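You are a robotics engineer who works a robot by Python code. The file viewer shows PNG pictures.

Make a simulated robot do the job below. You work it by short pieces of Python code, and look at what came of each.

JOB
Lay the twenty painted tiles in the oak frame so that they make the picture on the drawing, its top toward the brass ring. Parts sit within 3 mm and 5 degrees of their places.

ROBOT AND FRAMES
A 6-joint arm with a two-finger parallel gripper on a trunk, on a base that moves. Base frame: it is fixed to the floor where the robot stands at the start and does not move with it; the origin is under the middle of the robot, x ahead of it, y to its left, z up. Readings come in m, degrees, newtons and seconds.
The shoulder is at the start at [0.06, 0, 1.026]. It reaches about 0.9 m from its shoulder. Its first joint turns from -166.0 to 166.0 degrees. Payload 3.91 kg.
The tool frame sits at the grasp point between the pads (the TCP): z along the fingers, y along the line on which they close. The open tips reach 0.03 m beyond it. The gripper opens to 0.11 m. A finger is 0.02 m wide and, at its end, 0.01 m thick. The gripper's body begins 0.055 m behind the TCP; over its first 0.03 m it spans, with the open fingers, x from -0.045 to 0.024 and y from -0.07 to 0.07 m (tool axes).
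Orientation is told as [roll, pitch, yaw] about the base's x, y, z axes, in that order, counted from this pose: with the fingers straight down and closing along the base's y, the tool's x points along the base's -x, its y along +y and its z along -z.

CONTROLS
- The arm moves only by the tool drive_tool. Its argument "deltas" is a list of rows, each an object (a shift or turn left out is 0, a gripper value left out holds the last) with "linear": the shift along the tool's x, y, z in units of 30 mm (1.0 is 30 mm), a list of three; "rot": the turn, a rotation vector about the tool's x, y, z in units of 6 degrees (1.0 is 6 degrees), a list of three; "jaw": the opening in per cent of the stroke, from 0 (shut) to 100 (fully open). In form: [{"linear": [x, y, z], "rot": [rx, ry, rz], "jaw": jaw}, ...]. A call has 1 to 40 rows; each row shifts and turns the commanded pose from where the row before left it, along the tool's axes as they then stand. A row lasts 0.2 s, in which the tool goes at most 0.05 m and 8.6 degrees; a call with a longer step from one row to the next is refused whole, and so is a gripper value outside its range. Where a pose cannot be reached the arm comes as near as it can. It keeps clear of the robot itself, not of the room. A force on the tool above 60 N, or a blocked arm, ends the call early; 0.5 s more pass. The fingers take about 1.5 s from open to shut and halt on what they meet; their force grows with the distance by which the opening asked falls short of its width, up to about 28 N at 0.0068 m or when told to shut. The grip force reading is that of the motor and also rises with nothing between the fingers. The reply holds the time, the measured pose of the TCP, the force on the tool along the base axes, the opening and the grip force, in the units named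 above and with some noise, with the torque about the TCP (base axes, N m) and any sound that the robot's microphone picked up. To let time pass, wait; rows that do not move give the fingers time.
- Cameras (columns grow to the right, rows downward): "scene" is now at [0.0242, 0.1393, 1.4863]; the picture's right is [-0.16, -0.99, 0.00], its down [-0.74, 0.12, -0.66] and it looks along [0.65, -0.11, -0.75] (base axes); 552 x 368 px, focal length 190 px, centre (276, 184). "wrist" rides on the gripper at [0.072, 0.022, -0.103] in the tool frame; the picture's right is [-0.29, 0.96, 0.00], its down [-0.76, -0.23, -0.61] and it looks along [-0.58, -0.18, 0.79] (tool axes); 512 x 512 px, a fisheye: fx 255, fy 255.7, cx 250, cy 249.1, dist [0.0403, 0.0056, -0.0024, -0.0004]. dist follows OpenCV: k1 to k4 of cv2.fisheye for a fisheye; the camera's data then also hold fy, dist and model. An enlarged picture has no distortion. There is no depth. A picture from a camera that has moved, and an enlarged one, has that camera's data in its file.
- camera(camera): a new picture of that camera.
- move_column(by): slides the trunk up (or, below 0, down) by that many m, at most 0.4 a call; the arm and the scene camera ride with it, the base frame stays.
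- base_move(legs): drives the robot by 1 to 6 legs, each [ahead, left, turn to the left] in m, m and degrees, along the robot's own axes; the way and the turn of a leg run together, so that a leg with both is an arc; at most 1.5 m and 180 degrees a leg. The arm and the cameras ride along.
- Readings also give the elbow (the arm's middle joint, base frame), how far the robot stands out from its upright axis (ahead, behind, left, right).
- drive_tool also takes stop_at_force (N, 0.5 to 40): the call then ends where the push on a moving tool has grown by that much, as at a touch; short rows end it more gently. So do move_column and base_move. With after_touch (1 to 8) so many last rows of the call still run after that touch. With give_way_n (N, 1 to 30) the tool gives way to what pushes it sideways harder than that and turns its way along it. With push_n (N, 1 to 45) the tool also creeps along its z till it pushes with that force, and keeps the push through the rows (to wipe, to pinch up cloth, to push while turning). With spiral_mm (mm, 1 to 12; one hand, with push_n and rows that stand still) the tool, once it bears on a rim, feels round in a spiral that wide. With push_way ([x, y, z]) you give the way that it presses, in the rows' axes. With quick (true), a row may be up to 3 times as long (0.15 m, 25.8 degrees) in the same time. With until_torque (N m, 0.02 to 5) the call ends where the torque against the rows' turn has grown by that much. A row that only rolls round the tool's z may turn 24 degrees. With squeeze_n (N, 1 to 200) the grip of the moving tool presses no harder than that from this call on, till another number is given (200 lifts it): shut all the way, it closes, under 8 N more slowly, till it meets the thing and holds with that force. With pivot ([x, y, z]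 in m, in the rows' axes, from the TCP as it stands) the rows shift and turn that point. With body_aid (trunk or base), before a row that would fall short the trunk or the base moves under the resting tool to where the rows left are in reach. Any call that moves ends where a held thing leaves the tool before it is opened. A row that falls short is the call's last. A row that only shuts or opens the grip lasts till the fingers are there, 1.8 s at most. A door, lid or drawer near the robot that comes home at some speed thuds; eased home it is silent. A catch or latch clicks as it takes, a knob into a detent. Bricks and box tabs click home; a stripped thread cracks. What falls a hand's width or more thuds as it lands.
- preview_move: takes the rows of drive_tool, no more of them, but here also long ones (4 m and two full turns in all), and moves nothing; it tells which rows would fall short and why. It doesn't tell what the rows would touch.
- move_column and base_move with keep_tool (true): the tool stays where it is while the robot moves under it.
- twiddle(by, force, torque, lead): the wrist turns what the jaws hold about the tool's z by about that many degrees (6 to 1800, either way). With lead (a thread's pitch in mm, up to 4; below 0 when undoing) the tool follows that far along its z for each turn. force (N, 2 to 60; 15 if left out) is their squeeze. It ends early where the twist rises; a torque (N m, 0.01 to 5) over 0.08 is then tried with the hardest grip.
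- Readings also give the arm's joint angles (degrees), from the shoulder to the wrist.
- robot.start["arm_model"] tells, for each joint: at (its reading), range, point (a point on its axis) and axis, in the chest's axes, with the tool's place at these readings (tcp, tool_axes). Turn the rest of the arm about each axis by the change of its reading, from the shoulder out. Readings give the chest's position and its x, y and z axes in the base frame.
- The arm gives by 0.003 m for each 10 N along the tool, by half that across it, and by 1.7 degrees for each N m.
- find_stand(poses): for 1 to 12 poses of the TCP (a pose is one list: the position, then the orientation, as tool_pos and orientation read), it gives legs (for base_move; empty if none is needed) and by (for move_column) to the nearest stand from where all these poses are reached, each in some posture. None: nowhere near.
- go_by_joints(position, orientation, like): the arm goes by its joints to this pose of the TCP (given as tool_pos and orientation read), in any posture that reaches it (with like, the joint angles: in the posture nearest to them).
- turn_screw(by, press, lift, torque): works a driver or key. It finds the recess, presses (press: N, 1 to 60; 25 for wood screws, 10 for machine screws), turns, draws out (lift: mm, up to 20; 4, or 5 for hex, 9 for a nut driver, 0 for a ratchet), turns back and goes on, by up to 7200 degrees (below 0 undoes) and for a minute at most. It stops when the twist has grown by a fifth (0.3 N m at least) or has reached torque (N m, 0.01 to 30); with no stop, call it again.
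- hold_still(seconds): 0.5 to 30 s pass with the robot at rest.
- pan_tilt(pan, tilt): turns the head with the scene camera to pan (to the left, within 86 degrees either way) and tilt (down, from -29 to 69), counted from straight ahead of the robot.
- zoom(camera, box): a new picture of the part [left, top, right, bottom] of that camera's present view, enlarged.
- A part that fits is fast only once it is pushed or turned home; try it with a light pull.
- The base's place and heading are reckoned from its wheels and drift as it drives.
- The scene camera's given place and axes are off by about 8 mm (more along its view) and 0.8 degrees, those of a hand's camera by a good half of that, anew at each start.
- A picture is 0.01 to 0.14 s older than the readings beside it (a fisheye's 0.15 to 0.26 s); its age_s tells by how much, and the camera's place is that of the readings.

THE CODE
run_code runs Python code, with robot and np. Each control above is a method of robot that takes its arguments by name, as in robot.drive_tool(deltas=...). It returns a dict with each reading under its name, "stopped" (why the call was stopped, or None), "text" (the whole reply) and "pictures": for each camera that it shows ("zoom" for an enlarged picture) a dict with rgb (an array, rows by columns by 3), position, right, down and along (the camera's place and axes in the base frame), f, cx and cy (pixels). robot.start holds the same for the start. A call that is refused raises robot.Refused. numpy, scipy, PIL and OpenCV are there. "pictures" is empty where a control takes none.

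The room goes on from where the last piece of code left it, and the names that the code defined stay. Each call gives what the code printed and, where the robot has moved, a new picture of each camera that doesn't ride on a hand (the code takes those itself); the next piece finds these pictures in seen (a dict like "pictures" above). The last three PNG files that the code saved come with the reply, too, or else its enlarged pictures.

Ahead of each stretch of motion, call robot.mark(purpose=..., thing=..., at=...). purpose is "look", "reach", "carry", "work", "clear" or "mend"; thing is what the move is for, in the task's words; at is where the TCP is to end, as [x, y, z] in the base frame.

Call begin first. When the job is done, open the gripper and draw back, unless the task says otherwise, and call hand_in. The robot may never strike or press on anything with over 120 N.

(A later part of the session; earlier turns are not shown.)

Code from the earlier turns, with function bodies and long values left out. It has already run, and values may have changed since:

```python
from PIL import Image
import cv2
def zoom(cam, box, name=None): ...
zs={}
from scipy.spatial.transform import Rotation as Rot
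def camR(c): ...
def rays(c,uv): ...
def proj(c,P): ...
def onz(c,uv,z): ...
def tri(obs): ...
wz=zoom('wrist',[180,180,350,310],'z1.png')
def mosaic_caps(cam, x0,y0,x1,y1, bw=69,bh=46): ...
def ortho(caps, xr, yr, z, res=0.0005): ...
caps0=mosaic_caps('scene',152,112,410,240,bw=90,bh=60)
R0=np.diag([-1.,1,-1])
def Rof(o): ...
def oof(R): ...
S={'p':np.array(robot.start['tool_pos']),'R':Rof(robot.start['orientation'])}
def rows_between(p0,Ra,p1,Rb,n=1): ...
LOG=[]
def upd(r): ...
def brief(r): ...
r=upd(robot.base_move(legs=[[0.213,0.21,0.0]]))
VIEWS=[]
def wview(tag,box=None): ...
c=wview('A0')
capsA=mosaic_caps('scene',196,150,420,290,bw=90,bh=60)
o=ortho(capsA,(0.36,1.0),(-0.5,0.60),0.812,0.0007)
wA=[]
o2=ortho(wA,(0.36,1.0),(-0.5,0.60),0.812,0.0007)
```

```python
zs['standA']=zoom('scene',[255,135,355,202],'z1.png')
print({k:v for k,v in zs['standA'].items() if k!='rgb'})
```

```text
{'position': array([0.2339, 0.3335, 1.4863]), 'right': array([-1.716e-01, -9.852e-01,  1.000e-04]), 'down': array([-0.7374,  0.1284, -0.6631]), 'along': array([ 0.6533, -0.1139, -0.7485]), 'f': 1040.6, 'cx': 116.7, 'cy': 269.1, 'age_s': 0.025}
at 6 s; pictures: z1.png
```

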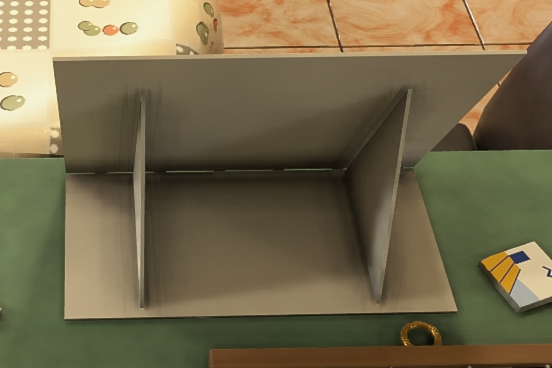

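```python
B=[]
for a,b in [((62,49),(53,58)),((480,46),(526,52)),((460,185),(414,168)),((139,188),(66,173)),((113,305),(65,318)),((469,302),(457,311))]:
    P,r=tri([(zs['stand'],a),(zs['standA'],b)]);B.append(P);print(P.round(4),np.round(r,4))
B=np.array(B)
CAM_T=np.array([0.072,0.022,-0.103])
cA=VIEWS[0]
CAM_R=cA['tR'].T@camR(cA); print(CAM_R.round(4), cA['tR'].T@(cA['position']-cA['tp']))
def simcam(p,R):
    c={k:cA[k] for k in('f','fy','cx','cy','dist','model')}
    Rc=R@CAM_R; c['position']=p+R@CAM_T; c['right'],c['down'],c['along']=Rc.T; return c
bq=B[:4]
def outline(q,n=12): return np.vstack([q[i]+(q[(i+1)%4]-q[i])*t for i in range(4) for t in np.linspace(0,1,n,endpoint=False)])
ims=[]
for p,o in [([0.83,0.14,1.15],[0,0,160]),([0.85,0.14,1.15],[0,0,160]),([0.84,0.13,1.17],[0,0,162]),([0.83,0.10,1.15],[0,0,-175])]:
    c=simcam(np.array(p),Rof(o)); im=cA['rgb'].copy()
    uv=proj(c,outline(bq)); cv2.polylines(im,[uv.astype(np.int32)],True,(255,0,0),2); ims.append(im)
    print(p,o,robot.preview_move(deltas=rows_between(S['p'],S['R'],np.array(p),Rof(o),8))['text'][:250])
Image.fromarray(np.vstack([np.hstack(ims[:2]),np.hstack(ims[2:])])).save('sim.png')
```

```text
[0.8115 0.2767 1.0509] [0.0005 0.0005]
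[ 0.761  -0.043   1.0523] [0.0007 0.0007]
[ 0.8908 -0.0631  0.8226] [0.0009 0.0009]
[0.9369 0.2586 0.8244] [0.0001 0.0001]
[0.7702 0.2829 0.82  ] [0.0004 0.0004]
[ 0.7231 -0.038   0.8189] [0.0006 0.0006]
[[-2.916e-01 -7.599e-01 -5.809e-01]
 [ 9.566e-01 -2.314e-01 -1.774e-01]
 [ 4.000e-04 -6.074e-01  7.944e-01]] [ 0.07239622  0.02216908 -0.1028    ]
[0.83, 0.14, 1.15] [0, 0, 160] every row is in reach
[0.85, 0.14, 1.15] [0, 0, 160] every row is in reach
[0.84, 0.13, 1.17] [0, 0, 162] every row is in reach
[0.83, 0.1, 1.15] [0, 0, -175] every row is in reach
at 6 s; pictures: scene, sim.png
```

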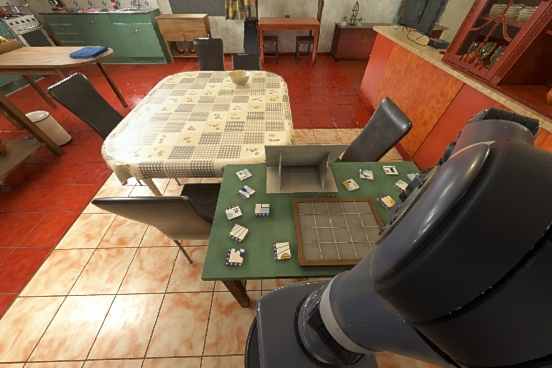

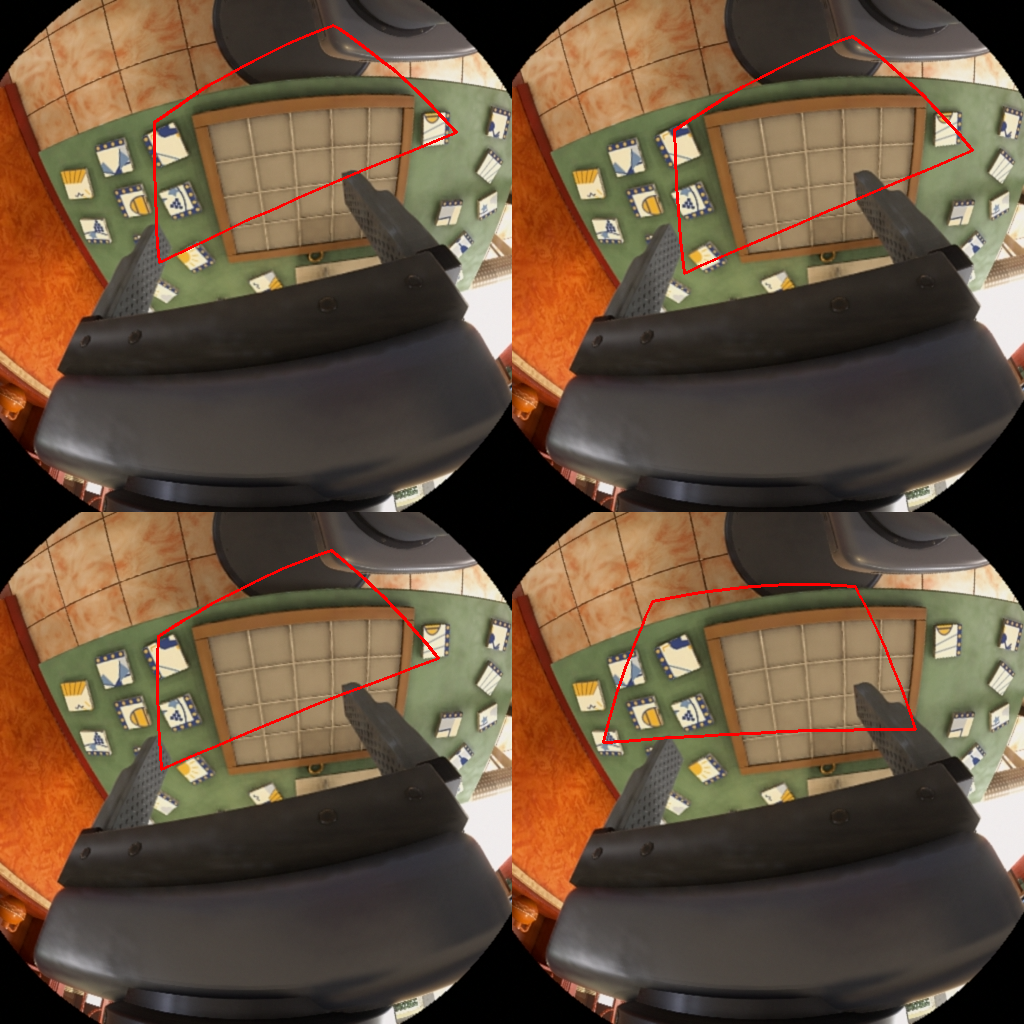

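```python
C={'p':S['p'].copy(),'o':np.array([0,0,-0.5]),'jaw':100.}   # my record of the commanded pose
def prof(n,ramp=2.0):
    t=(np.arange(n)+0.5); v=np.minimum(1,np.minimum(t,n-t)/ramp); return np.cumsum(v)/v.sum()
def poses_to_rows(poses,p,o):
    rows=[];R=Rof(o);p=np.array(p,float)
    for q,oq,jw in poses:
        Rq=Rof(oq); row={'linear':(R.T@(np.array(q)-p)/0.03).tolist(),'rot':(np.degrees(Rot.from_matrix(R.T@Rq).as_rotvec())/6).tolist()}
        if jw is not None: row['jaw']=float(jw)
        rows.append(row);p=np.array(q,float);R=Rq
    return rows
def check(rows):
    return max(np.linalg.norm(r['linear'])*0.03 for r in rows), max(np.linalg.norm(r['rot'])*6 for r in rows)
def run(poses,**kw):
    rows=poses_to_rows(poses,C['p'],C['o'])
    r=upd(robot.drive_tool(deltas=rows,**kw))
    C['p']=np.array(poses[-1][0],float);C['o']=np.array(poses[-1][1],float)
    for q in poses:
        if q[2] is not None: C['jaw']=q[2]
    if r['stopped']: print('STOPPED',r['stopped'])
    return r
p1=np.array([0.835,0.14,1.15]);o1=np.array([0,0,160.])
poses=[(C['p']+(p1-C['p'])*s,C['o']+(o1-C['o'])*s,None) for s in prof(21)]
print(check(poses_to_rows(poses,C['p'],C['o'])))
robot.mark(purpose='look',thing='the drawing',at=p1.tolist())
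r=run(poses);print(r['text'])
c=wview('D');Image.fromarray(c['rgb']).resize((1024,1024),Image.LANCZOS).save('w0.png')
print(c['position'],S['p']+S['R']@CAM_T)
```

```text
(np.float64(0.02335233977256212), np.float64(8.447368421052653))
t: 11.8
tool_pos: [0.8349, 0.1398, 1.1509]
orientation: [-0.1, 0.1, 159.9]
contact_force: [-0.2, -0.1, -0.6]
moment: [0.01, 0.0, 0.04]
width: 0.11
gripper_force: 0.0
joint angles: [4.9, 44.7, 0.0, 31.3, 0.1, 103.8, -165.5]
elbow: [0.5039, 0.1698, 1.3064]
joints allow a turn about the tool's z of: [330.0, 0.0]
trunk travel left (down, up): [-0.466, 0.124]
robot x, y, heading: [0.2114, 0.1921, -0.6]
stands out: [0.714, 0.296, 0.296, 0.296]
chest position: [0.2099, 0.1949, 1.0256]
chest axes: [[0.9999, -0.0114, -0.0011], [0.0114, 0.9999, -0.0003], [0.0011, 0.0003, 1.0]]
head pan, tilt: [-9.2, 48.5]
stops so far: 1
[0.8949 0.0942 1.2545] [0.89472365 0.09428943 1.25398695]
at 12 s; pictures: scene, w0.png
```

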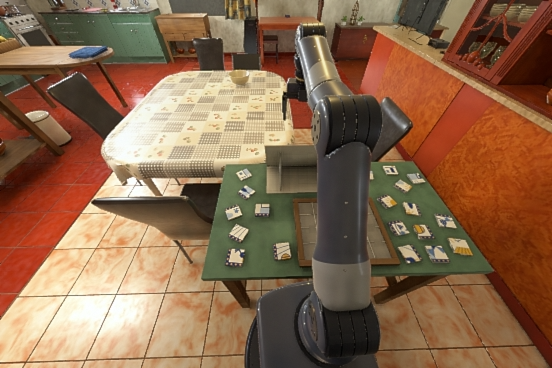

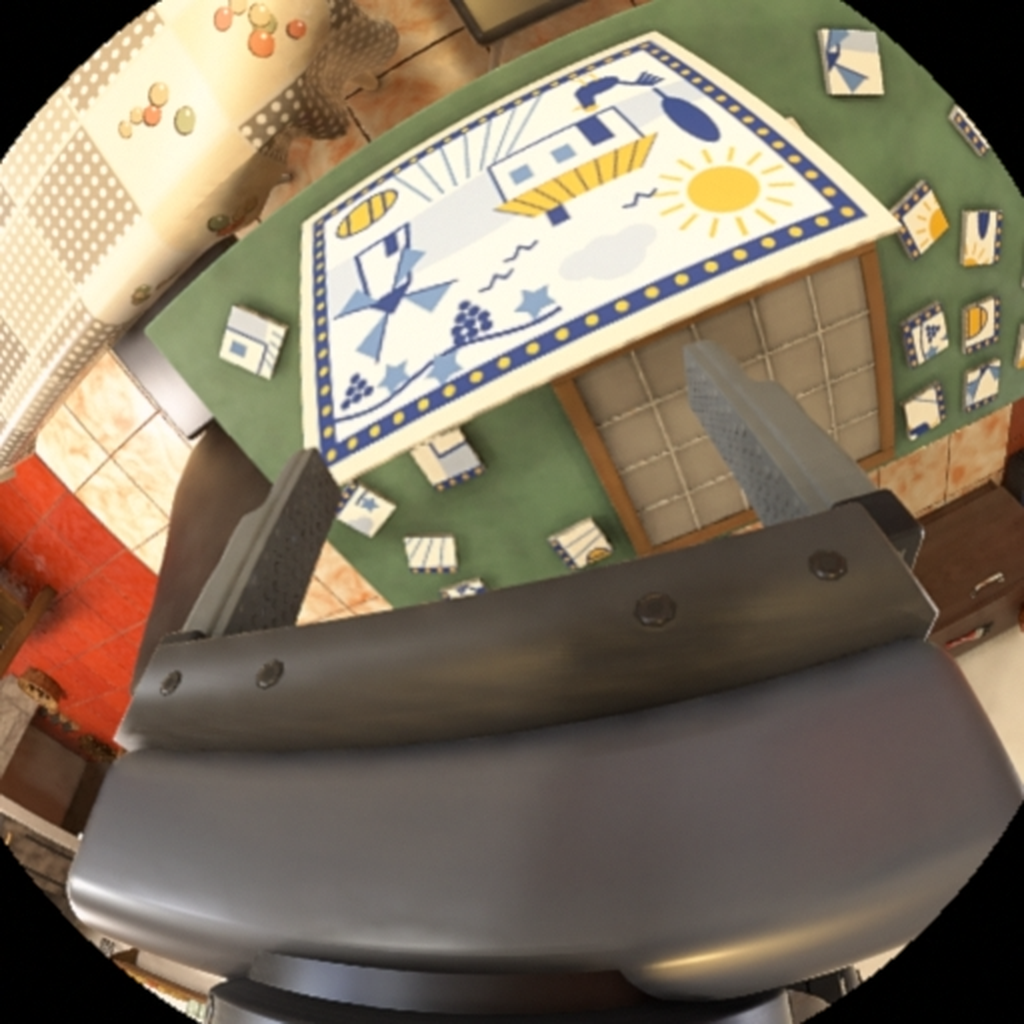

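```python
cD=c
wD=[]
for y in (10,80,150):
    for x in (140,215,290,365):
        wD.append(wview('Dz',[x,y,x+95,y+95]))
for bx in ([100,135,186,221],[400,0,486,86],[426,80,512,166],[426,150,512,236],[270,190,356,276],[350,170,436,256],[150,225,236,311]):
    wD.append(wview('Dz',bx))
def homog_from_rays(c,uv,XY):
    d=rays(c,uv)@camR(c); n=d[:,:2]/d[:,2:]
    H,_=cv2.findHomography(np.array(XY,np.float64),n); return H
def rectify(caps,H,W,Hh,m,c0):
    X,Y=np.meshgrid(np.arange(-m,W+m)+0.5,np.arange(-m,Hh+m)+0.5)
    q=np.stack([X.ravel(),Y.ravel(),np.ones(X.size)],1)@H.T; q/=q[:,2:]
    P=q@camR(c0).T+c0['position']
    acc=np.zeros(X.shape+(3,),np.float32); Wt=np.zeros(X.shape,np.float32)
    for c in caps:
        uv=proj(c,P).reshape(X.shape+(2,)).astype(np.float32)-0.5
        h,w=c['rgb'].shape[:2]
        im=cv2.remap(c['rgb'],uv[...,0],uv[...,1],cv2.INTER_CUBIC)
        wt=np.clip(np.minimum(np.minimum(uv[...,0],w-1-uv[...,0]),np.minimum(uv[...,1],h-1-uv[...,1])),0,30)
        acc+=im*wt[...,None]; Wt+=wt
    return (acc/np.maximum(Wt,1e-6)[...,None]).clip(0,255).astype(np.uint8)
Hd=homog_from_rays(cD,np.array([(867,215),(323,467),(315,224),(649,39)])/2,[(0,0),(1250,0),(1250,1000),(0,1000)])
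dr=rectify(wD[:12],Hd,1250,1000,50,cD)
Image.fromarray(dr).save('draw.png')
```

```text
at 12 s; pictures: draw.png
```

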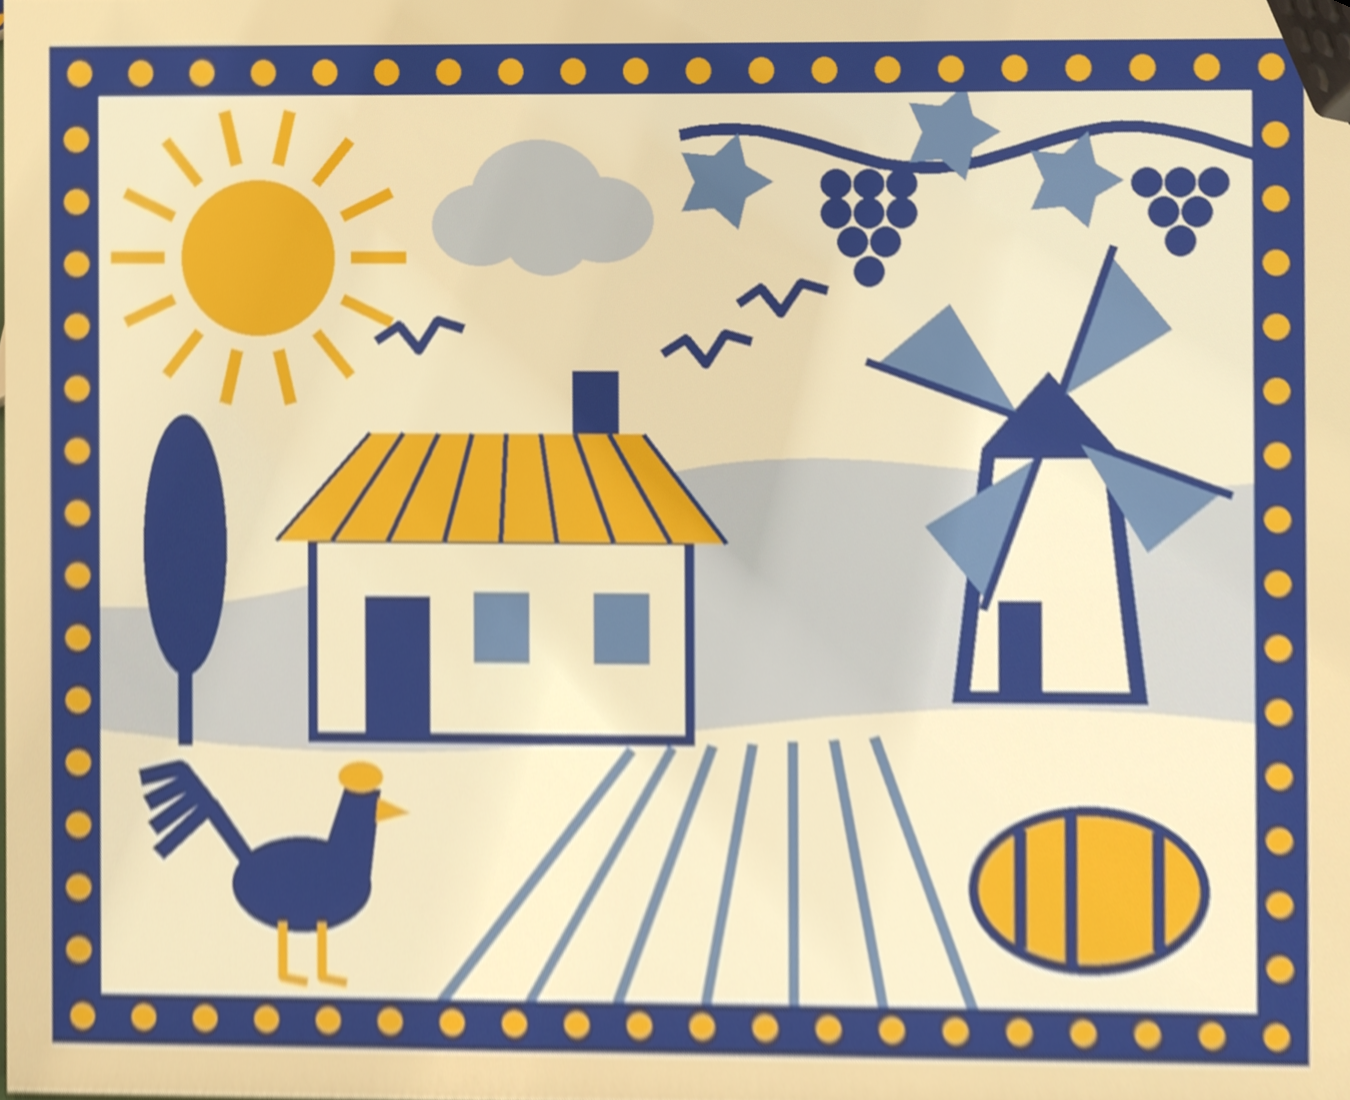

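```python
src=np.array([(0,0),(1250,0),(1250,1000),(0,1000)],float); dst=np.array([(49,47),(1303,38),(1309,1066),(53,1042)],float)-50
H2,_=cv2.findHomography(src,dst); Hd2=Hd@H2
DR=rectify(wD[:12],Hd2,1250,1000,0,cD)
def cell(r,c): return DR[r*250:(r+1)*250,c*250:(c+1)*250]
# rough tile places from first mosaic (px of o0: x=0.95-row*.0007,y=0.60-col*.0007)
px={1:(313,52),2:(320,215),3:(232,355),4:(407,367),5:(258,497),6:(238,628),7:(476,637),8:(1020,270),9:(1173,195),10:(1368,184),11:(1495,287),12:(1358,339),13:(1187,436),14:(1304,515),15:(1149,616),16:(1272,662),17:(1442,624),18:(1121,760),19:(1258,786),20:(1405,768)}
T0={k:np.array([0.95-v[1]*0.0007,0.60-v[0]*0.0007]) for k,v in px.items()}
def sample(caps,P):
    sh=P.shape[:-1]; acc=np.zeros(sh+(3,),np.float32); W=np.zeros(sh,np.float32)
    for c in caps:
        uv=proj(c,P.reshape(-1,3)).reshape(sh+(2,)).astype(np.float32)-0.5
        h,w=c['rgb'].shape[:2]
        wt=np.clip(np.minimum(np.minimum(uv[...,0],w-1-uv[...,0]),np.minimum(uv[...,1],h-1-uv[...,1])),0,30)
        if wt.max()<=0: continue
        im=cv2.remap(c['rgb'],uv[...,0],uv[...,1],cv2.INTER_CUBIC)
        acc+=im*wt[...,None]; W+=wt
    return (acc/np.maximum(W,1e-6)[...,None]).clip(0,255).astype(np.uint8)
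def tilegrid(x,y,z,a,size,n):
    # a: azimuth (deg) of the picture's up direction
    a=np.radians(a); up=np.array([np.cos(a),np.sin(a),0]); rt=np.array([np.sin(a),-np.cos(a),0])
    t=((np.arange(n)+0.5)/n-0.5)*size
    return np.array([x,y,z])+(-t)[:,None,None]*up+t[None,:,None]*rt
def feat(im):
    im=im.astype(np.float32); return im
def ncc(a,b):
    a=a-a.mean((0,1));b=b-b.mean((0,1)); return (a*b).sum()/np.sqrt((a*a).sum()*(b*b).sum())
N=58
cells={(r,c):cv2.resize(cell(r,c),(N,N),interpolation=cv2.INTER_AREA).astype(np.float32) for r in range(4) for c in range(5)}
sc=np.zeros((20,20));best={}
for k in range(1,21):
    big=sample(caps0,tilegrid(*T0[k],0.812,0,0.1,200)); big=cv2.resize(big,(100,100),interpolation=cv2.INTER_AREA)
    for a in range(0,360,3):
        M=cv2.getRotationMatrix2D((49.5,49.5),-a,1); im=cv2.warpAffine(big,M,(100,100))[17:83,17:83].astype(np.float32)
        for i,(rc,t) in enumerate(cells.items()):
            m=cv2.matchTemplate(im,t,cv2.TM_CCOEFF_NORMED); v=m.max()
            if v>sc[k-1,i]: sc[k-1,i]=v;best[(k,rc)]=a
from scipy.optimize import linear_sum_assignment, least_squares, minimize
ri,ci=linear_sum_assignment(-sc); keys=list(cells)
ASG={}
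for a,b in zip(ri,ci):
    s=np.sort(sc[a])[::-1]; ASG[a+1]=(keys[b],best[(a+1,keys[b])]); print(a+1,keys[b],best[(a+1,keys[b])],sc[a,b].round(2),s[:2].round(2))
comp=np.zeros((4*200,5*200,3),np.uint8)
for k,((r_,c_),a) in ASG.items():
    im=sample(caps0,tilegrid(*T0[k],0.812,a,0.062,200)); cv2.putText(im,str(k),(85,110),0,0.8,(255,0,0),2); comp[r_*200:(r_+1)*200,c_*200:(c_+1)*200]=im
d2=cv2.resize(DR,(1000,800),interpolation=cv2.INTER_AREA)
for i in range(1,5): d2[:,i*200]=(255,0,0); d2[min(i,3)*200,:]=(255,0,0)
Image.fromarray(np.hstack([comp,d2])).save('comp.png')
```

```text
1 (2, 2) 24 0.83 [0.83 0.59]
2 (2, 0) 42 0.92 [0.92 0.59]
3 (0, 2) 15 0.9 [0.9  0.73]
4 (2, 4) 261 0.9 [0.9  0.71]
5 (3, 2) 324 0.86 [0.86 0.76]
6 (3, 0) 348 0.87 [0.87 0.67]
7 (3, 3) 267 0.89 [0.89 0.7 ]
8 (1, 2) 282 0.84 [0.84 0.5 ]
9 (1, 3) 159 0.89 [0.89 0.5 ]
10 (2, 1) 168 0.84 [0.84 0.35]
11 (2, 3) 357 0.85 [0.85 0.57]
12 (0, 1) 120 0.92 [0.92 0.78]
13 (0, 0) 15 0.91 [0.91 0.71]
14 (1, 0) 159 0.93 [0.93 0.65]
15 (0, 4) 90 0.87 [0.87 0.54]
16 (3, 4) 351 0.84 [0.84 0.73]
17 (0, 3) 339 0.84 [0.84 0.56]
18 (3, 1) 90 0.91 [0.91 0.65]
19 (1, 4) 258 0.86 [0.86 0.63]
20 (1, 1) 342 0.83 [0.83 0.49]
at 12 s; pictures: comp.png
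```

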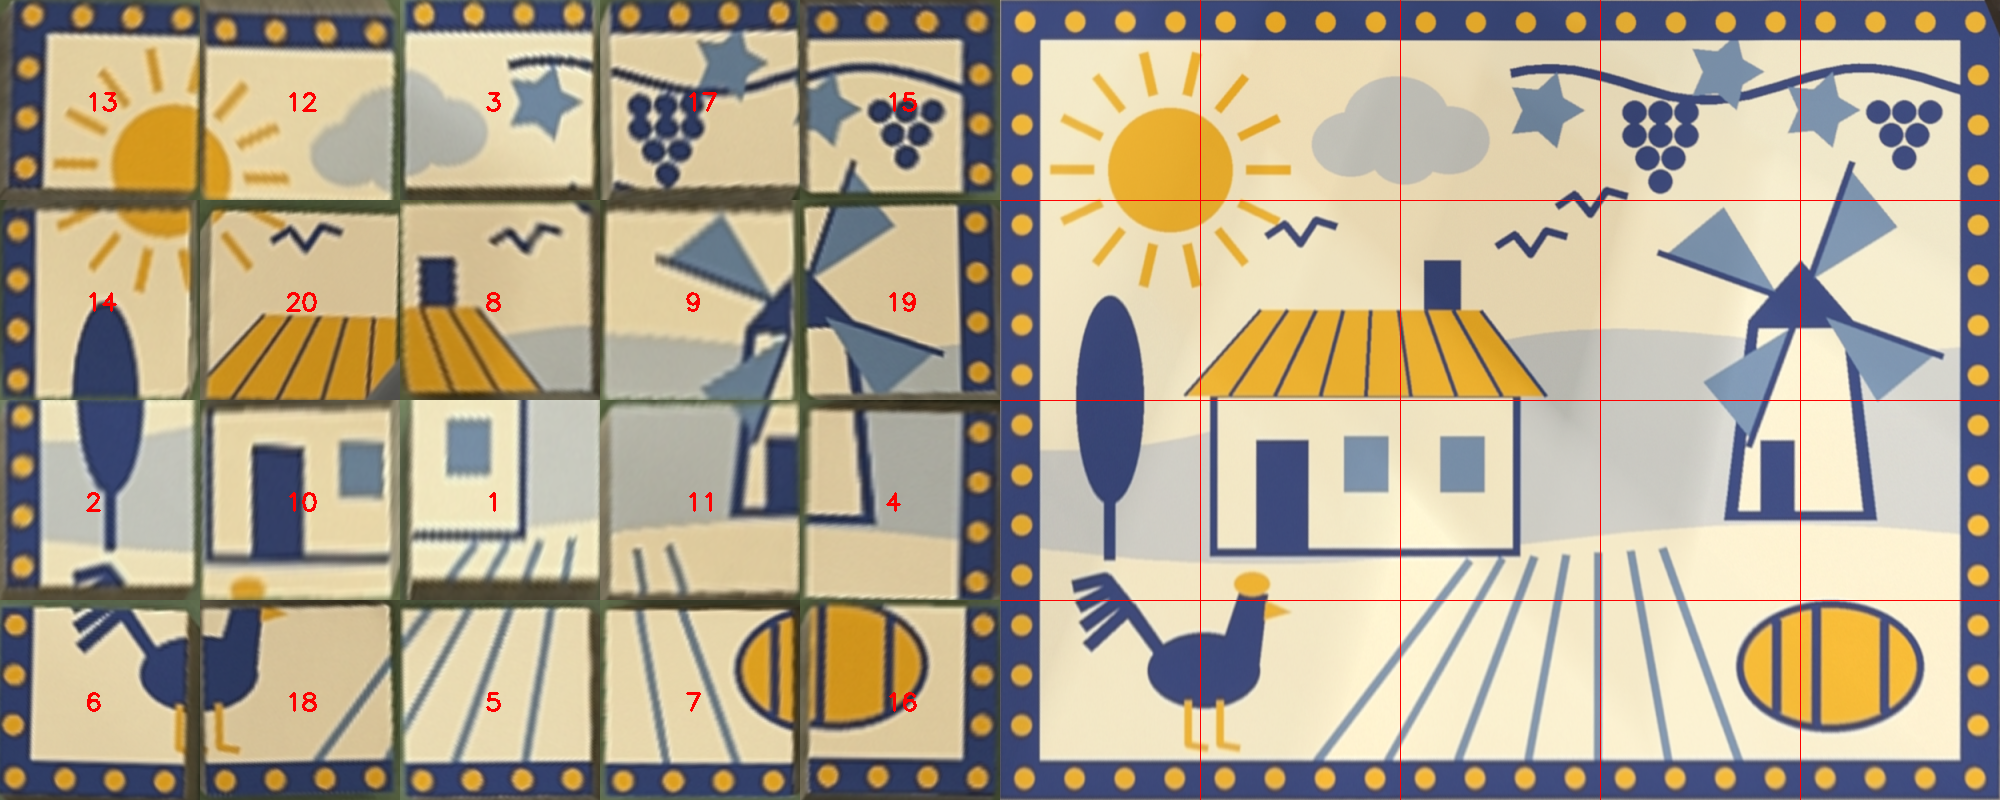

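```python
capsD=[zoom('scene',[x,y,x+90,y+60]) for y in (150,195,235) for x in (210,280,350,410)]
oa=ortho(wA,(0.39,0.75),(-0.18,0.22),0.821,0.0004)
od=ortho(wD,(0.39,0.75),(-0.18,0.22),0.821,0.0004)
Image.fromarray(np.hstack([oa,od])).save('o1.png')
# tile 7 seen obliquely
c7=wview('Dz',[265,245,315,295]); c4=wview('Dz',[195,200,245,250]); 
Image.fromarray(np.hstack([c7['rgb'],c4['rgb']])).resize((2048,1024),Image.LANCZOS).save('w1.png')
print(c7['f'],c4['f'])
```

```text
1910.0 1910.0
at 12 s; pictures: o1.png
```

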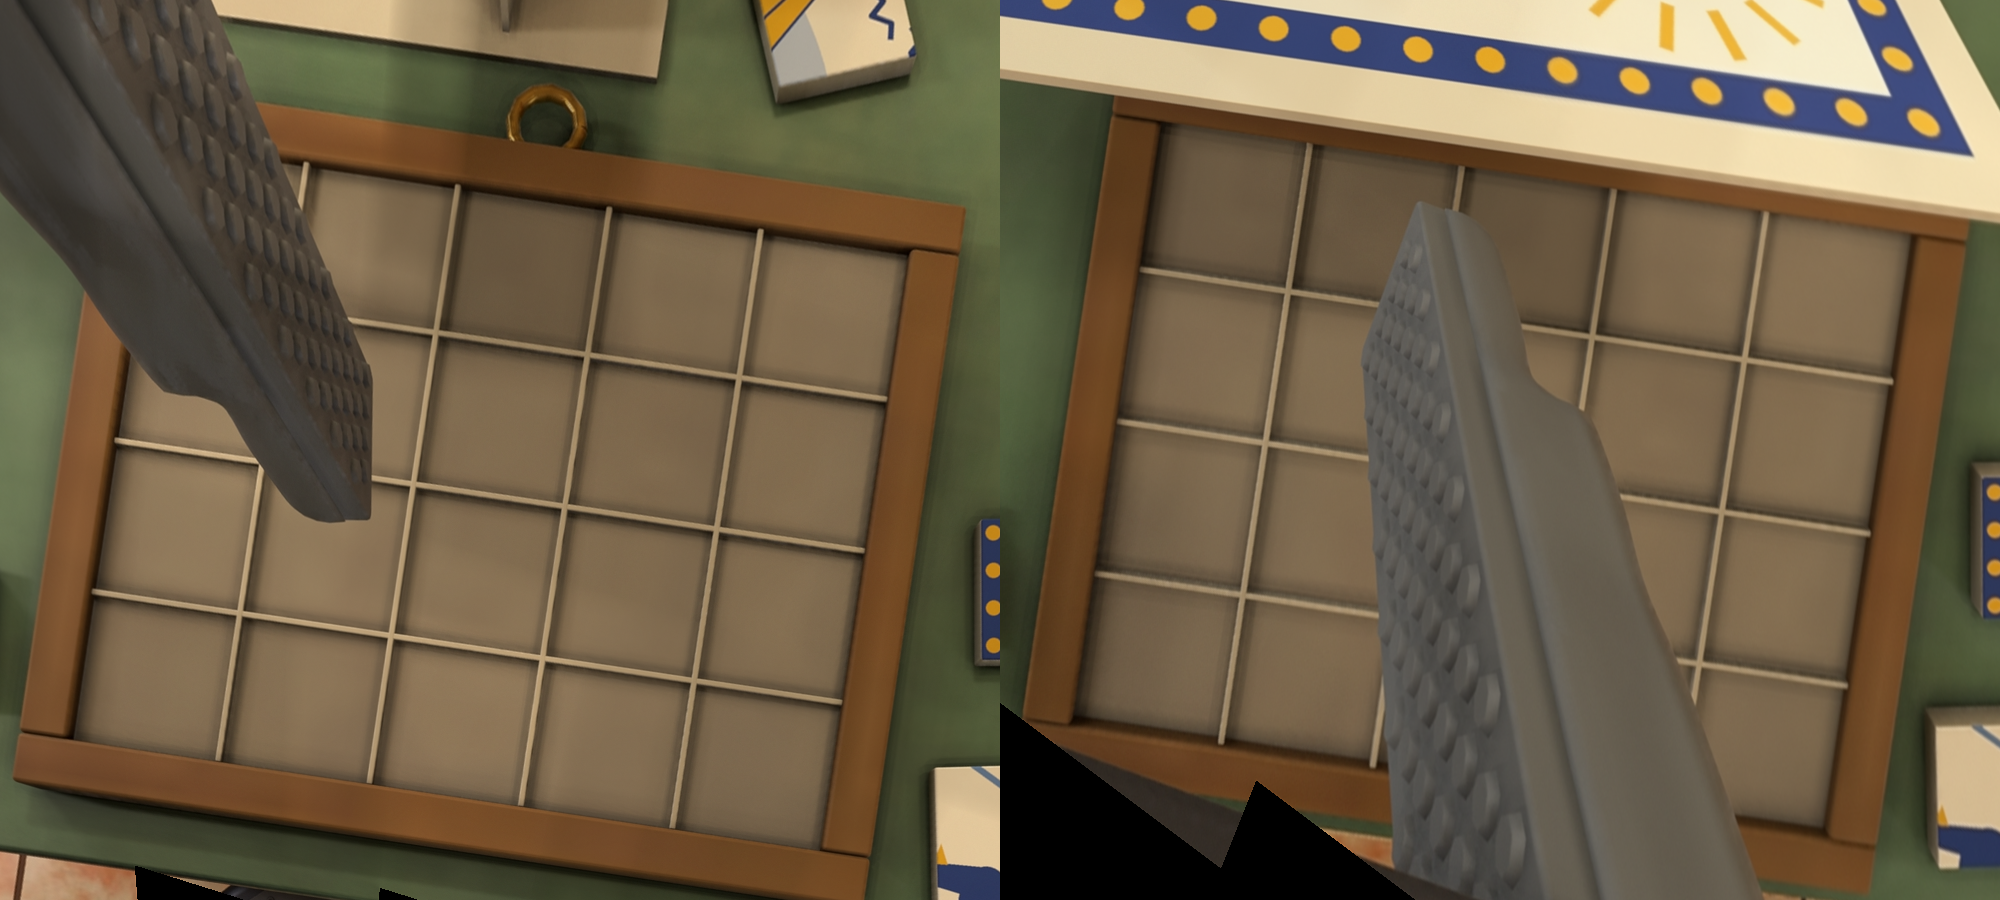

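```python
from scipy.ndimage import gaussian_filter, map_coordinates, gaussian_filter1d
def samplef(caps,P,interp=cv2.INTER_LINEAR):
    sh=P.shape[:-1]; acc=np.zeros(sh+(3,),np.float32); W=np.zeros(sh,np.float32)
    for c in caps:
        uv=proj(c,P.reshape(-1,3)).reshape(sh+(2,)).astype(np.float32)-0.5
        h,w=c['rgb'].shape[:2]
        wt=np.clip(np.minimum(np.minimum(uv[...,0],w-1-uv[...,0]),np.minimum(uv[...,1],h-1-uv[...,1])),0,30)
        if wt.max()<=0: continue
        im=cv2.remap(c['rgb'].astype(np.float32),uv[...,0],uv[...,1],interp)
        acc+=im*wt[...,None]; W+=wt
    return acc/np.maximum(W,1e-6)[...,None]
# flatten the drawing's lighting
f=DR.astype(np.float32); cream=((f[...,0]>195)&(f[...,2]>150)&(f[...,0]-f[...,2]>22)&(f[...,0]-f[...,2]<75)).astype(np.float32)
cream=cv2.erode(cream,np.ones((7,7)))
ill=np.stack([ (gaussian_filter(f[...,i]*cream,12)+0.01*gaussian_filter(f[...,i]*cream,80))/(gaussian_filter(cream,12)+0.01*gaussian_filter(cream,80)+1e-9) for i in range(3)],-1)
DF=(f/ill*np.array([235,222,195])).clip(0,255).astype(np.float32)
PITCH=0.062
def gray(im): return (0.5*im[...,0]+0.1*im[...,1]+0.4*im[...,2]).astype(np.float32)
def artfit(caps,k,x,y,z,a,motion=cv2.MOTION_AFFINE,mask=None,n=160,size=0.08,inset=0.026,blur=5):
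    """returns 2x3 map from tile coords (right,down; m, art at PITCH per cell) to patch coords (m) and the score"""
    r_,c_=ASG[k][0]; res=size/n
    patch=samplef(caps,tilegrid(x,y,z,a,size,n*2)); patch=cv2.resize(patch,(n,n),interpolation=cv2.INTER_AREA)
    m=int(round(inset/res)); t=(np.arange(-m,m)+0.5)*res
    U,V=np.meshgrid((t/PITCH+0.5+c_)*250-0.5,(t/PITCH+0.5+r_)*250-0.5)
    tmp=cv2.remap(cv2.GaussianBlur(DF,(0,0),0.8),U.astype(np.float32),V.astype(np.float32),cv2.INTER_LINEAR)
    mm=cv2.matchTemplate(patch,tmp,cv2.TM_CCOEFF_NORMED); iy,ix=np.unravel_index(mm.argmax(),mm.shape)
    Wm=np.array([[1,0,ix],[0,1,iy]],np.float32)
    try:
        cc,Wm=cv2.findTransformECC(gray(tmp),gray(patch),Wm,motion,(3,100,1e-6),None,9)
        cc,Wm=cv2.findTransformECC(gray(tmp),gray(patch),Wm,motion,(3,100,1e-6),None,blur)
    except cv2.error: return None,0,patch
    A=Wm[:,:2].astype(float); b=(A@np.array([m-0.5,m-0.5])+Wm[:,2]-(n/2-0.5))*res
    return np.c_[A,b],cc,patch
def patch2world(x,y,z,a,q):
    a=np.radians(a); up=np.array([np.cos(a),np.sin(a),0]); rt=np.array([np.sin(a),-np.cos(a),0]); q=np.atleast_2d(q)
    return np.array([x,y,z])+q[:,:1]*rt-q[:,1:]*up
TILE={}
for k in range(1,21):
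    x,y=T0[k];a=ASG[k][1]
    M,cc,pt=artfit(caps0,k,x,y,0.812,a)
    ang=np.degrees(np.arctan2(M[1,0]-M[0,1],M[0,0]+M[1,1])); P=patch2world(x,y,0.812,a,M[:,2])[0]
    TILE[k]=[P[0],P[1],(a-ang)%360]
    print(k,np.round(TILE[k],4),round(cc,3),np.linalg.svd(M[:,:2])[1].round(3))
ims=[]
for k in (15,16,17,18,19,20,13,7):
    x,y,a=TILE[k]; M,cc,pt=artfit(wA,k,x,y,0.812,a); ang=np.degrees(np.arctan2(M[1,0]-M[0,1],M[0,0]+M[1,1])); P=patch2world(x,y,0.812,a,M[:,2])[0]
    print(k,(P[:2]-[x,y]).round(4),round(ang,2),round(cc,3),np.linalg.svd(M[:,:2])[1].round(3))
    im=sample(wA,tilegrid(P[0],P[1],0.812,a-ang,0.08,400)); 
    for v in (55,345): im[v,::4]=(255,0,0); im[::4,v]=(255,0,0)
    ims.append(im)
Image.fromarray(np.vstack([np.hstack(ims[:4]),np.hstack(ims[4:])])).save('t.png')
```

```text
1 [ 0.9192  0.3813 23.6245] 0.986 [1.006 1.001]
2 [ 0.8018  0.3778 42.3317] 0.997 [1.005 0.998]
3 [ 0.7037  0.4386 15.3284] 0.986 [1.014 0.986]
4 [  0.6934   0.3167 259.7867] 0.991 [1.004 0.993]
5 [  0.6023   0.4207 324.7552] 0.998 [1.002 0.995]
6 [  0.5105   0.436  346.6066] 0.999 [0.998 0.996]
7 [  0.5047   0.2678 266.9292] 0.999 [1.    0.997]
8 [ 7.626000e-01 -1.148000e-01  2.826926e+02] 0.986 [1.    0.998]
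9 [  0.815   -0.2223 158.5317] 0.99 [1.001 0.994]
10 [  0.8227  -0.3594 168.1025] 0.991 [1.009 0.988]
11 [  0.7499  -0.4482 357.6175] 0.991 [1.002 0.997]
12 [  0.7138  -0.3533 118.9468] 0.991 [1.004 0.994]
13 [ 0.6467 -0.232  13.6311] 0.997 [1.002 0.997]
14 [  0.5906  -0.3147 158.9599] 0.998 [1.    0.996]
15 [ 0.5194 -0.2041 90.1384] 0.997 [1.001 0.998]
16 [ 4.868000e-01 -2.917000e-01  3.501459e+02] 0.999 [1.001 0.998]
17 [  0.5149  -0.4118 340.0733] 0.995 [1.006 0.999]
18 [ 0.4175 -0.1851 91.376 ] 0.999 [0.997 0.994]
19 [  0.3999  -0.281  259.0667] 0.997 [1.    0.995]
20 [  0.4104  -0.3841 340.6713] 0.997 [0.998 0.993]
15 [-0.0013 -0.0006] -0.19 0.999 [0.993 0.992]
16 [-0.0009 -0.0004] -0.13 0.998 [0.994 0.994]
17 [-0.0008  0.0003] -0.16 0.998 [0.996 0.993]
18 [-0.0006 -0.0011] -0.2 0.994 [0.992 0.989]
19 [-0.0002 -0.0008] -0.21 0.998 [0.992 0.991]
20 [-0.0002 -0.0004] -0.19 0.999 [0.993 0.99 ]
13 [-0.0024 -0.    ] -0.17 0.999 [0.991 0.99 ]
7 [-0.0023 -0.0037] -0.13 0.999 [0.991 0.989]
at 12 s; pictures: t.png
```

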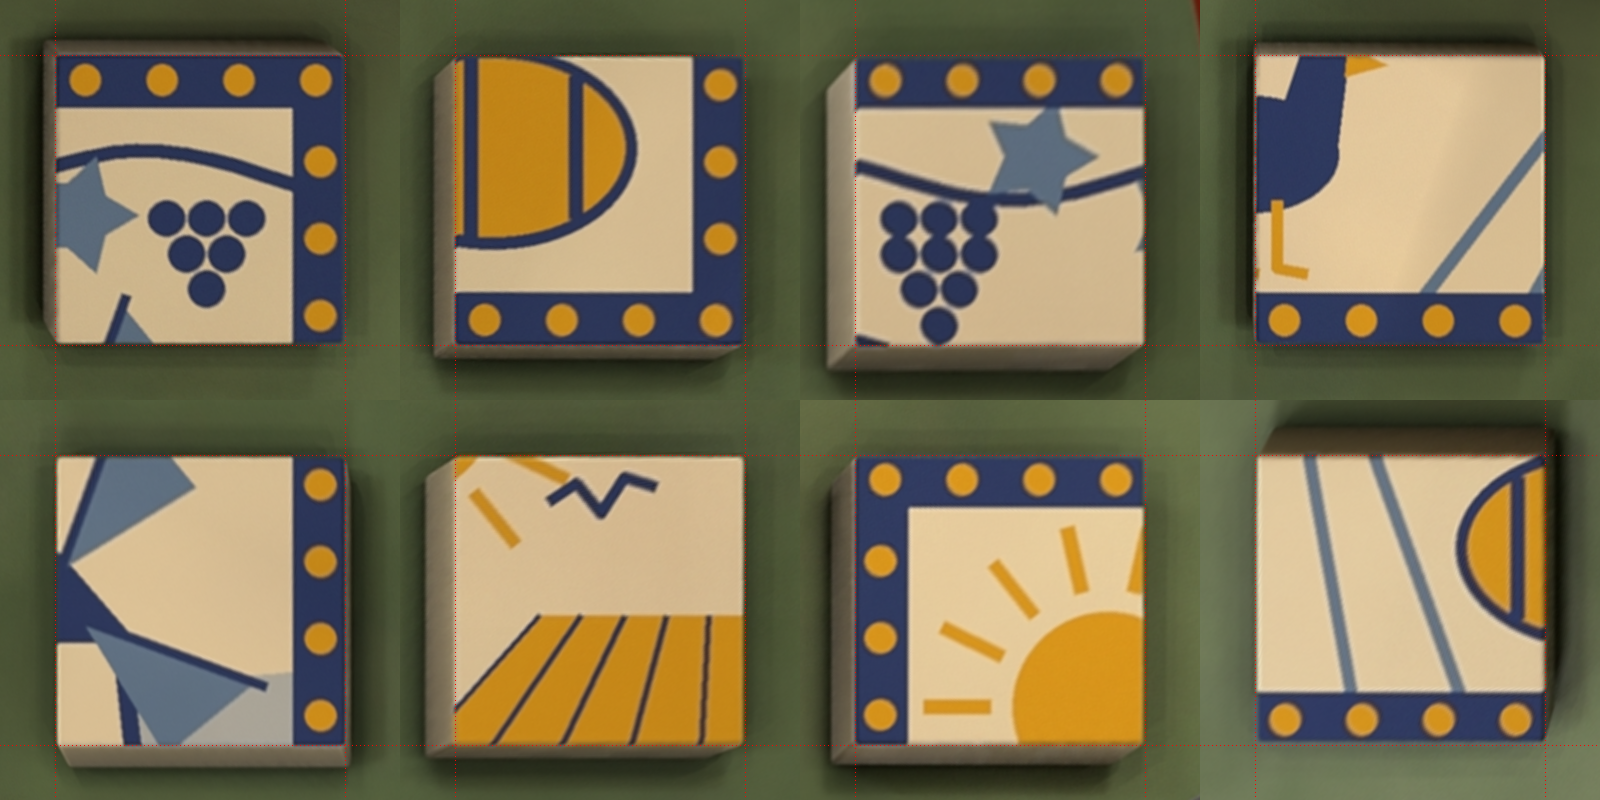

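```python
za=zoom('scene',[255,15,405,115]); 
im=cv2.resize(za['rgb'],None,fx=2.5,fy=2.5,interpolation=cv2.INTER_CUBIC)
def drawpts(im,c,P,s,col=(255,0,0),closed=True):
    uv=(proj(c,P)*s).astype(np.int32); cv2.polylines(im,[uv],closed,col,1)
for dz in (0.055,0.085,0.135,0.205,0.25):
    for rad in (0.05,):
        t=np.linspace(0,2*np.pi,40); P=S['p']+np.c_[rad*np.cos(t),rad*np.sin(t),np.full(40,dz)]
        drawpts(im,za,P,2.5)
im=(255*(im/255.)**0.7).astype(np.uint8)
Image.fromarray(im).save('arm.png')
```

```text
at 12 s; pictures: arm.png
```

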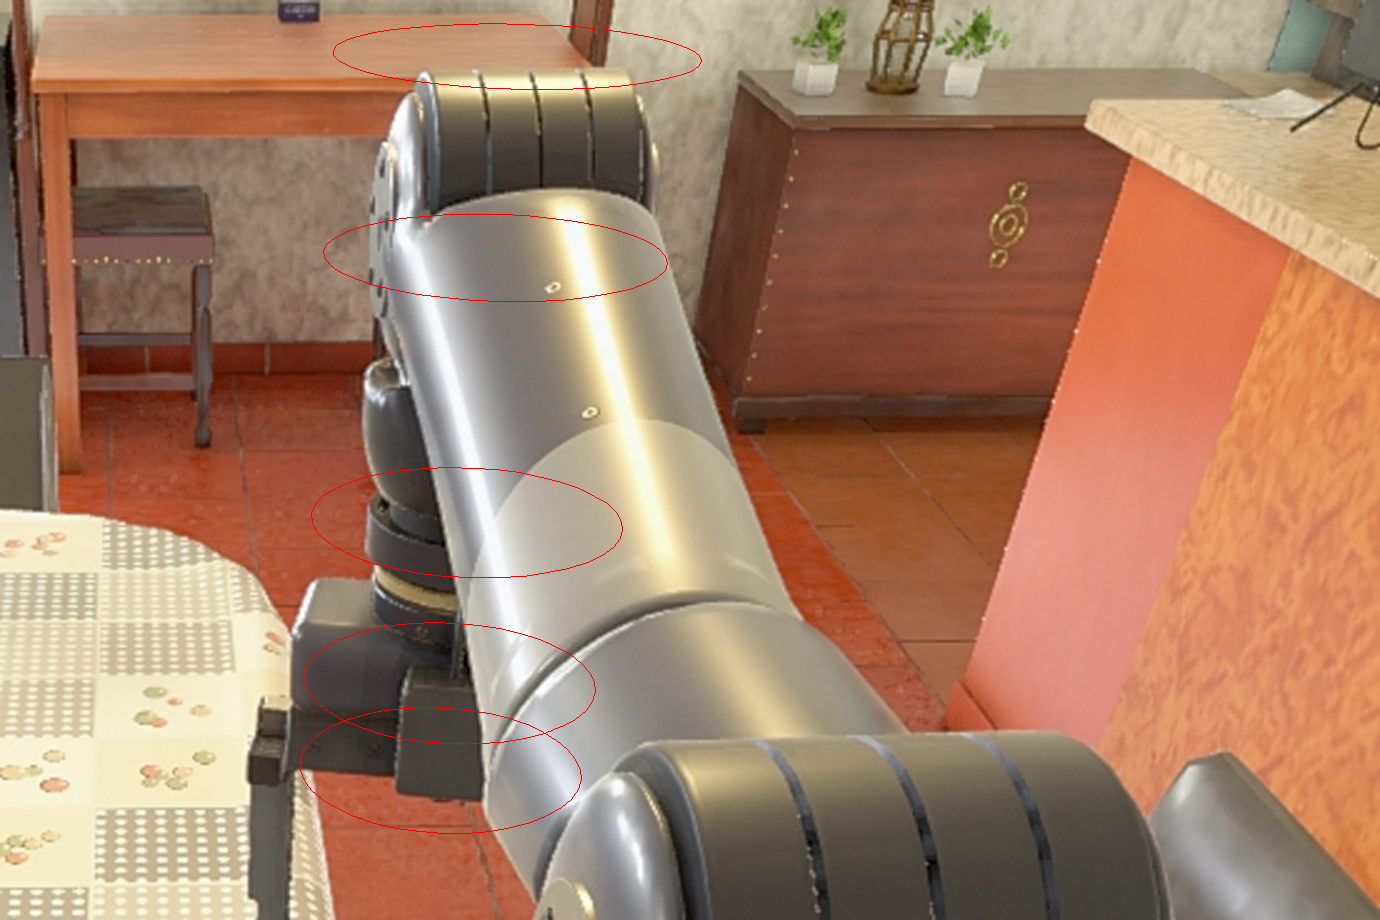

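```python
FR=np.array([0.5585,0.0255,-8.4,0.820])  # x,y,azimuth of picture-up, rib top z
def fr2w(F,u,v,dz=0):
    # u: toward picture-up, v: toward picture-right
    a=np.radians(F[2]); u=np.asarray(u,float);v=np.asarray(v,float)
    return np.stack([F[0]+u*np.cos(a)+v*np.sin(a),F[1]+u*np.sin(a)-v*np.cos(a),np.full(np.broadcast(u,v).shape,F[3]+dz)],-1)
def w2fr(F,P):
    a=np.radians(F[2]); d=np.atleast_2d(P)[:,:2]-F[:2]
    return np.stack([d[:,0]*np.cos(a)+d[:,1]*np.sin(a),d[:,0]*np.sin(a)-d[:,1]*np.cos(a)],1)
def celluv(r,c): return (1.5-r)*PITCH,(c-2)*PITCH
def ribobs(caps,F,rng=0.008,thr=12,seg=0.012):
    out=[]; t=np.arange(-rng,rng,0.0001); s=np.linspace(-seg/2,seg/2,12)
    for ax,n,m in ((0,3,5),(1,4,4)):
        for i in range(n):
            pos=(i-(n-1)/2)*PITCH
            for j in range(m):
                for off in (-0.018,0,0.018):
                    al=(j-(m-1)/2)*PITCH+off
                    Tt,Ss=np.meshgrid(pos+t,al+s)
                    P=fr2w(F,Tt,Ss) if ax==0 else fr2w(F,Ss,Tt)
                    im=samplef(caps,P); g=im.mean(2)
                    if g.min()<=1: continue
                    pr=g.mean(0); d=gaussian_filter1d(pr,2,order=1)
                    sc_=np.array([min(d[q-10],-d[q+10]) for q in range(14,len(t)-14)]); q=sc_.argmax()+14
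                    a=q-14+np.argmax(d[q-14:q-5]); b=q+6+np.argmin(d[q+6:q+15])
                    if b>=len(t)-1 or a<1: continue
                    def sub(i_): 
                        den=d[i_-1]-2*d[i_]+d[i_+1]; return i_+(0.5*(d[i_-1]-d[i_+1])/den if abs(den)>1e-9 else 0)
                    a_,b_=sub(a),sub(b); con=pr[a+3:b-2].mean()-max(pr[max(a-5,0)],pr[min(b+5,len(t)-1)])
                    col=im[:,a+3:b-2].mean((0,1))
                    if con<thr or g[:,a+3:b-2].mean(1).std()>6 or col[0]<col[2]+8: continue
                    cen=pos+t[0]+(a_+b_)/2*1e-4
                    out.append((ax,pos,fr2w(F,cen,al) if ax==0 else fr2w(F,al,cen),(b_-a_)*0.1,con))
    return out
def tileobs(caps,k,x,y,z,a):
    M,cc,_=artfit(caps,k,x,y,z,a)
    if M is None or cc<0.985: return None
    sv=np.linalg.svd(M[:,:2])[1]
    if abs(sv[0]/sv[1]-1)>0.02: return None
    q=np.array([[-1,-1],[1,-1],[1,1],[-1,1]])*0.018
    return q,patch2world(x,y,z,a,q@M[:,:2].T+M[:,2])
OBS=[]
def addview(name,kind,caps,stand,tiles,ribs=True,zt=0.811,**kw):
    c=caps[0];Rc=camR(c);p=np.array(c['position']); v={'name':name,'kind':kind,'stand':stand,'R':Rc,'p':p,'t':[],'r':[]}
    def tocam(P): d=(np.atleast_2d(P)-p)@Rc; return d/np.linalg.norm(d,axis=1)[:,None]
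    for k in tiles:
        o=tileobs(caps,k,TILE[k][0],TILE[k][1],zt,TILE[k][2])
        if o: v['t'].append((k,o[0],tocam(o[1])))
    if ribs:
        ro=ribobs(caps,FR)
        if ro: print('rib width',np.median([q[3] for q in ro]).round(2))
        v['r']=[(q[0],q[1],tocam(q[2])[0]) for q in ro]
    v.update(kw);OBS.append(v);print(name,[q[0] for q in v['t']],len(v['r']));return v
addview('s0','s',caps0,0,range(1,21))
addview('w0','w',[wz],0,(15,16,17,18,19,20),ribs=False)
addview('sA','s',capsA,1,range(1,21))
addview('sD','s',capsD,1,range(1,21))
addview('wA','w',wA,1,range(1,21))
addview('wD','w',wD,1,range(1,21));
```

```text
rib width 2.18
s0 [1, 2, 4, 5, 6, 7, 8, 9, 11, 12, 13, 14, 15, 16, 17, 18, 19, 20] 89
w0 [15, 16, 17, 18, 19, 20] 0
rib width 2.3
sA [1, 2, 4, 5, 6, 7, 8, 9, 10, 13] 45
rib width 2.33
sD [1, 2, 4, 5, 6, 7, 10, 11, 12, 13, 14, 15, 16, 17, 18, 19, 20] 11
rib width 2.23
wA [2, 4, 5, 7, 13, 15, 16, 17, 18, 19, 20] 73
rib width 2.28
wD [1, 4, 5, 9, 12, 14, 15, 16, 17, 18, 19] 55
at 12 s; pictures: none, as the robot has not moved
```

```python
def bundle(OBS,verbose=True):
    nv=len(OBS)
    x0=np.r_[np.zeros(6),np.zeros(6),np.zeros(3),0.811,FR,np.array([TILE[k] for k in range(1,21)]).ravel(),np.zeros(6*nv)]
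    def campose(x,i):
        v=OBS[i]; m=x[0:6] if v['kind']=='w' else x[6:12]; n=x[80+6*i:86+6*i]
        R=Rot.from_rotvec(n[3:]).as_matrix()@v['R']@Rot.from_rotvec(m[3:]).as_matrix(); p=v['p']+v['R']@m[:3]+n[:3]
        if v['stand']==0:
            Rz=Rot.from_rotvec([0,0,x[14]]).as_matrix(); R=Rz@R; p=Rz@p+np.r_[x[12:14],0]
        return R,p
    def res(x,det=False):
        out=[];zt=x[15];F=x[16:20];T=x[20:80].reshape(20,3);D={}
        for i,v in enumerate(OBS):
            R,p=campose(x,i); sg=0.00015 if v['kind']=='w' else 0.0003; rr=[]
            for k,q,d in v['t']:
                dw=d@R.T; P=p+dw*((zt-p[2])/dw[:,2])[:,None]
                rr.append(((P-patch2world(T[k-1,0],T[k-1,1],zt,T[k-1,2],q))[:,:2]/sg).ravel())
            if v['r']:
                dw=np.array([q[2] for q in v['r']])@R.T; P=p+dw*((F[3]-p[2])/dw[:,2])[:,None]; uv=w2fr(F,P)
                rr.append((uv[np.arange(len(uv)),[q[0] for q in v['r']]]-[q[1] for q in v['r']])/sg)
            rr=np.concatenate(rr); D[v['name']]=np.median(np.abs(rr))*sg*1.48; out.append(rr)
            n=x[80+6*i:86+6*i]; out+= [n[:3]/0.0008,n[3:]/np.radians(0.1)]
        out+=[x[0:3]/0.003,x[3:6]/np.radians(0.4),x[6:9]/0.006,x[9:12]/np.radians(0.6),x[12:14]/0.005,x[14:15]/0.01]
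        return D if det else np.concatenate(out)
    xs=np.r_[np.full(16,1e-3),1e-3,1e-3,0.1,1e-3,np.tile([1e-3,1e-3,0.1],20),np.full(6*nv,1e-3)]
    s=least_squares(res,x0,loss='soft_l1',f_scale=2,x_scale=xs)
    x=s.x; sd=np.sqrt(np.diag(np.linalg.inv(s.jac.T@s.jac)))
    if verbose:
        print('wrist mount mm',(x[:3]*1e3).round(2),(sd[:3]*1e3).round(2),'deg',np.degrees(x[3:6]).round(2),np.degrees(sd[3:6]).round(2))
        print('scene mount',(x[6:9]*1e3).round(2),np.degrees(x[9:12]).round(2),'stand0',x[12:15].round(4))
        print('z tile',x[15].round(4),sd[15].round(4),'frame',x[16:20].round(4),sd[16:20].round(4),'rib-tile',(x[19]-x[15]).round(4))
        print({k:round(v*1e3,2) for k,v in res(x,True).items()})
        for i,v in enumerate(OBS): n=x[80+6*i:86+6*i]; print(v['name'],(n[:3]*1e3).round(1),np.degrees(n[3:]).round(2))
    return x,campose
X,campose=bundle(OBS)
```

```text
Traceback (most recent call last):
  File "code22", line 35, in <module>
    X,campose=bundle(OBS)
              ~~~~~~^^^^^
  File "code22", line 27, in bundle
    x=s.x; sd=np.sqrt(np.diag(np.linalg.inv(s.jac.T@s.jac)))
                              ~~~~~~~~~~~~~^^^^^^^^^^^^^^^
numpy.linalg.LinAlgError: Singular matrix
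at 12 s; pictures: none, as the robot has not moved
```

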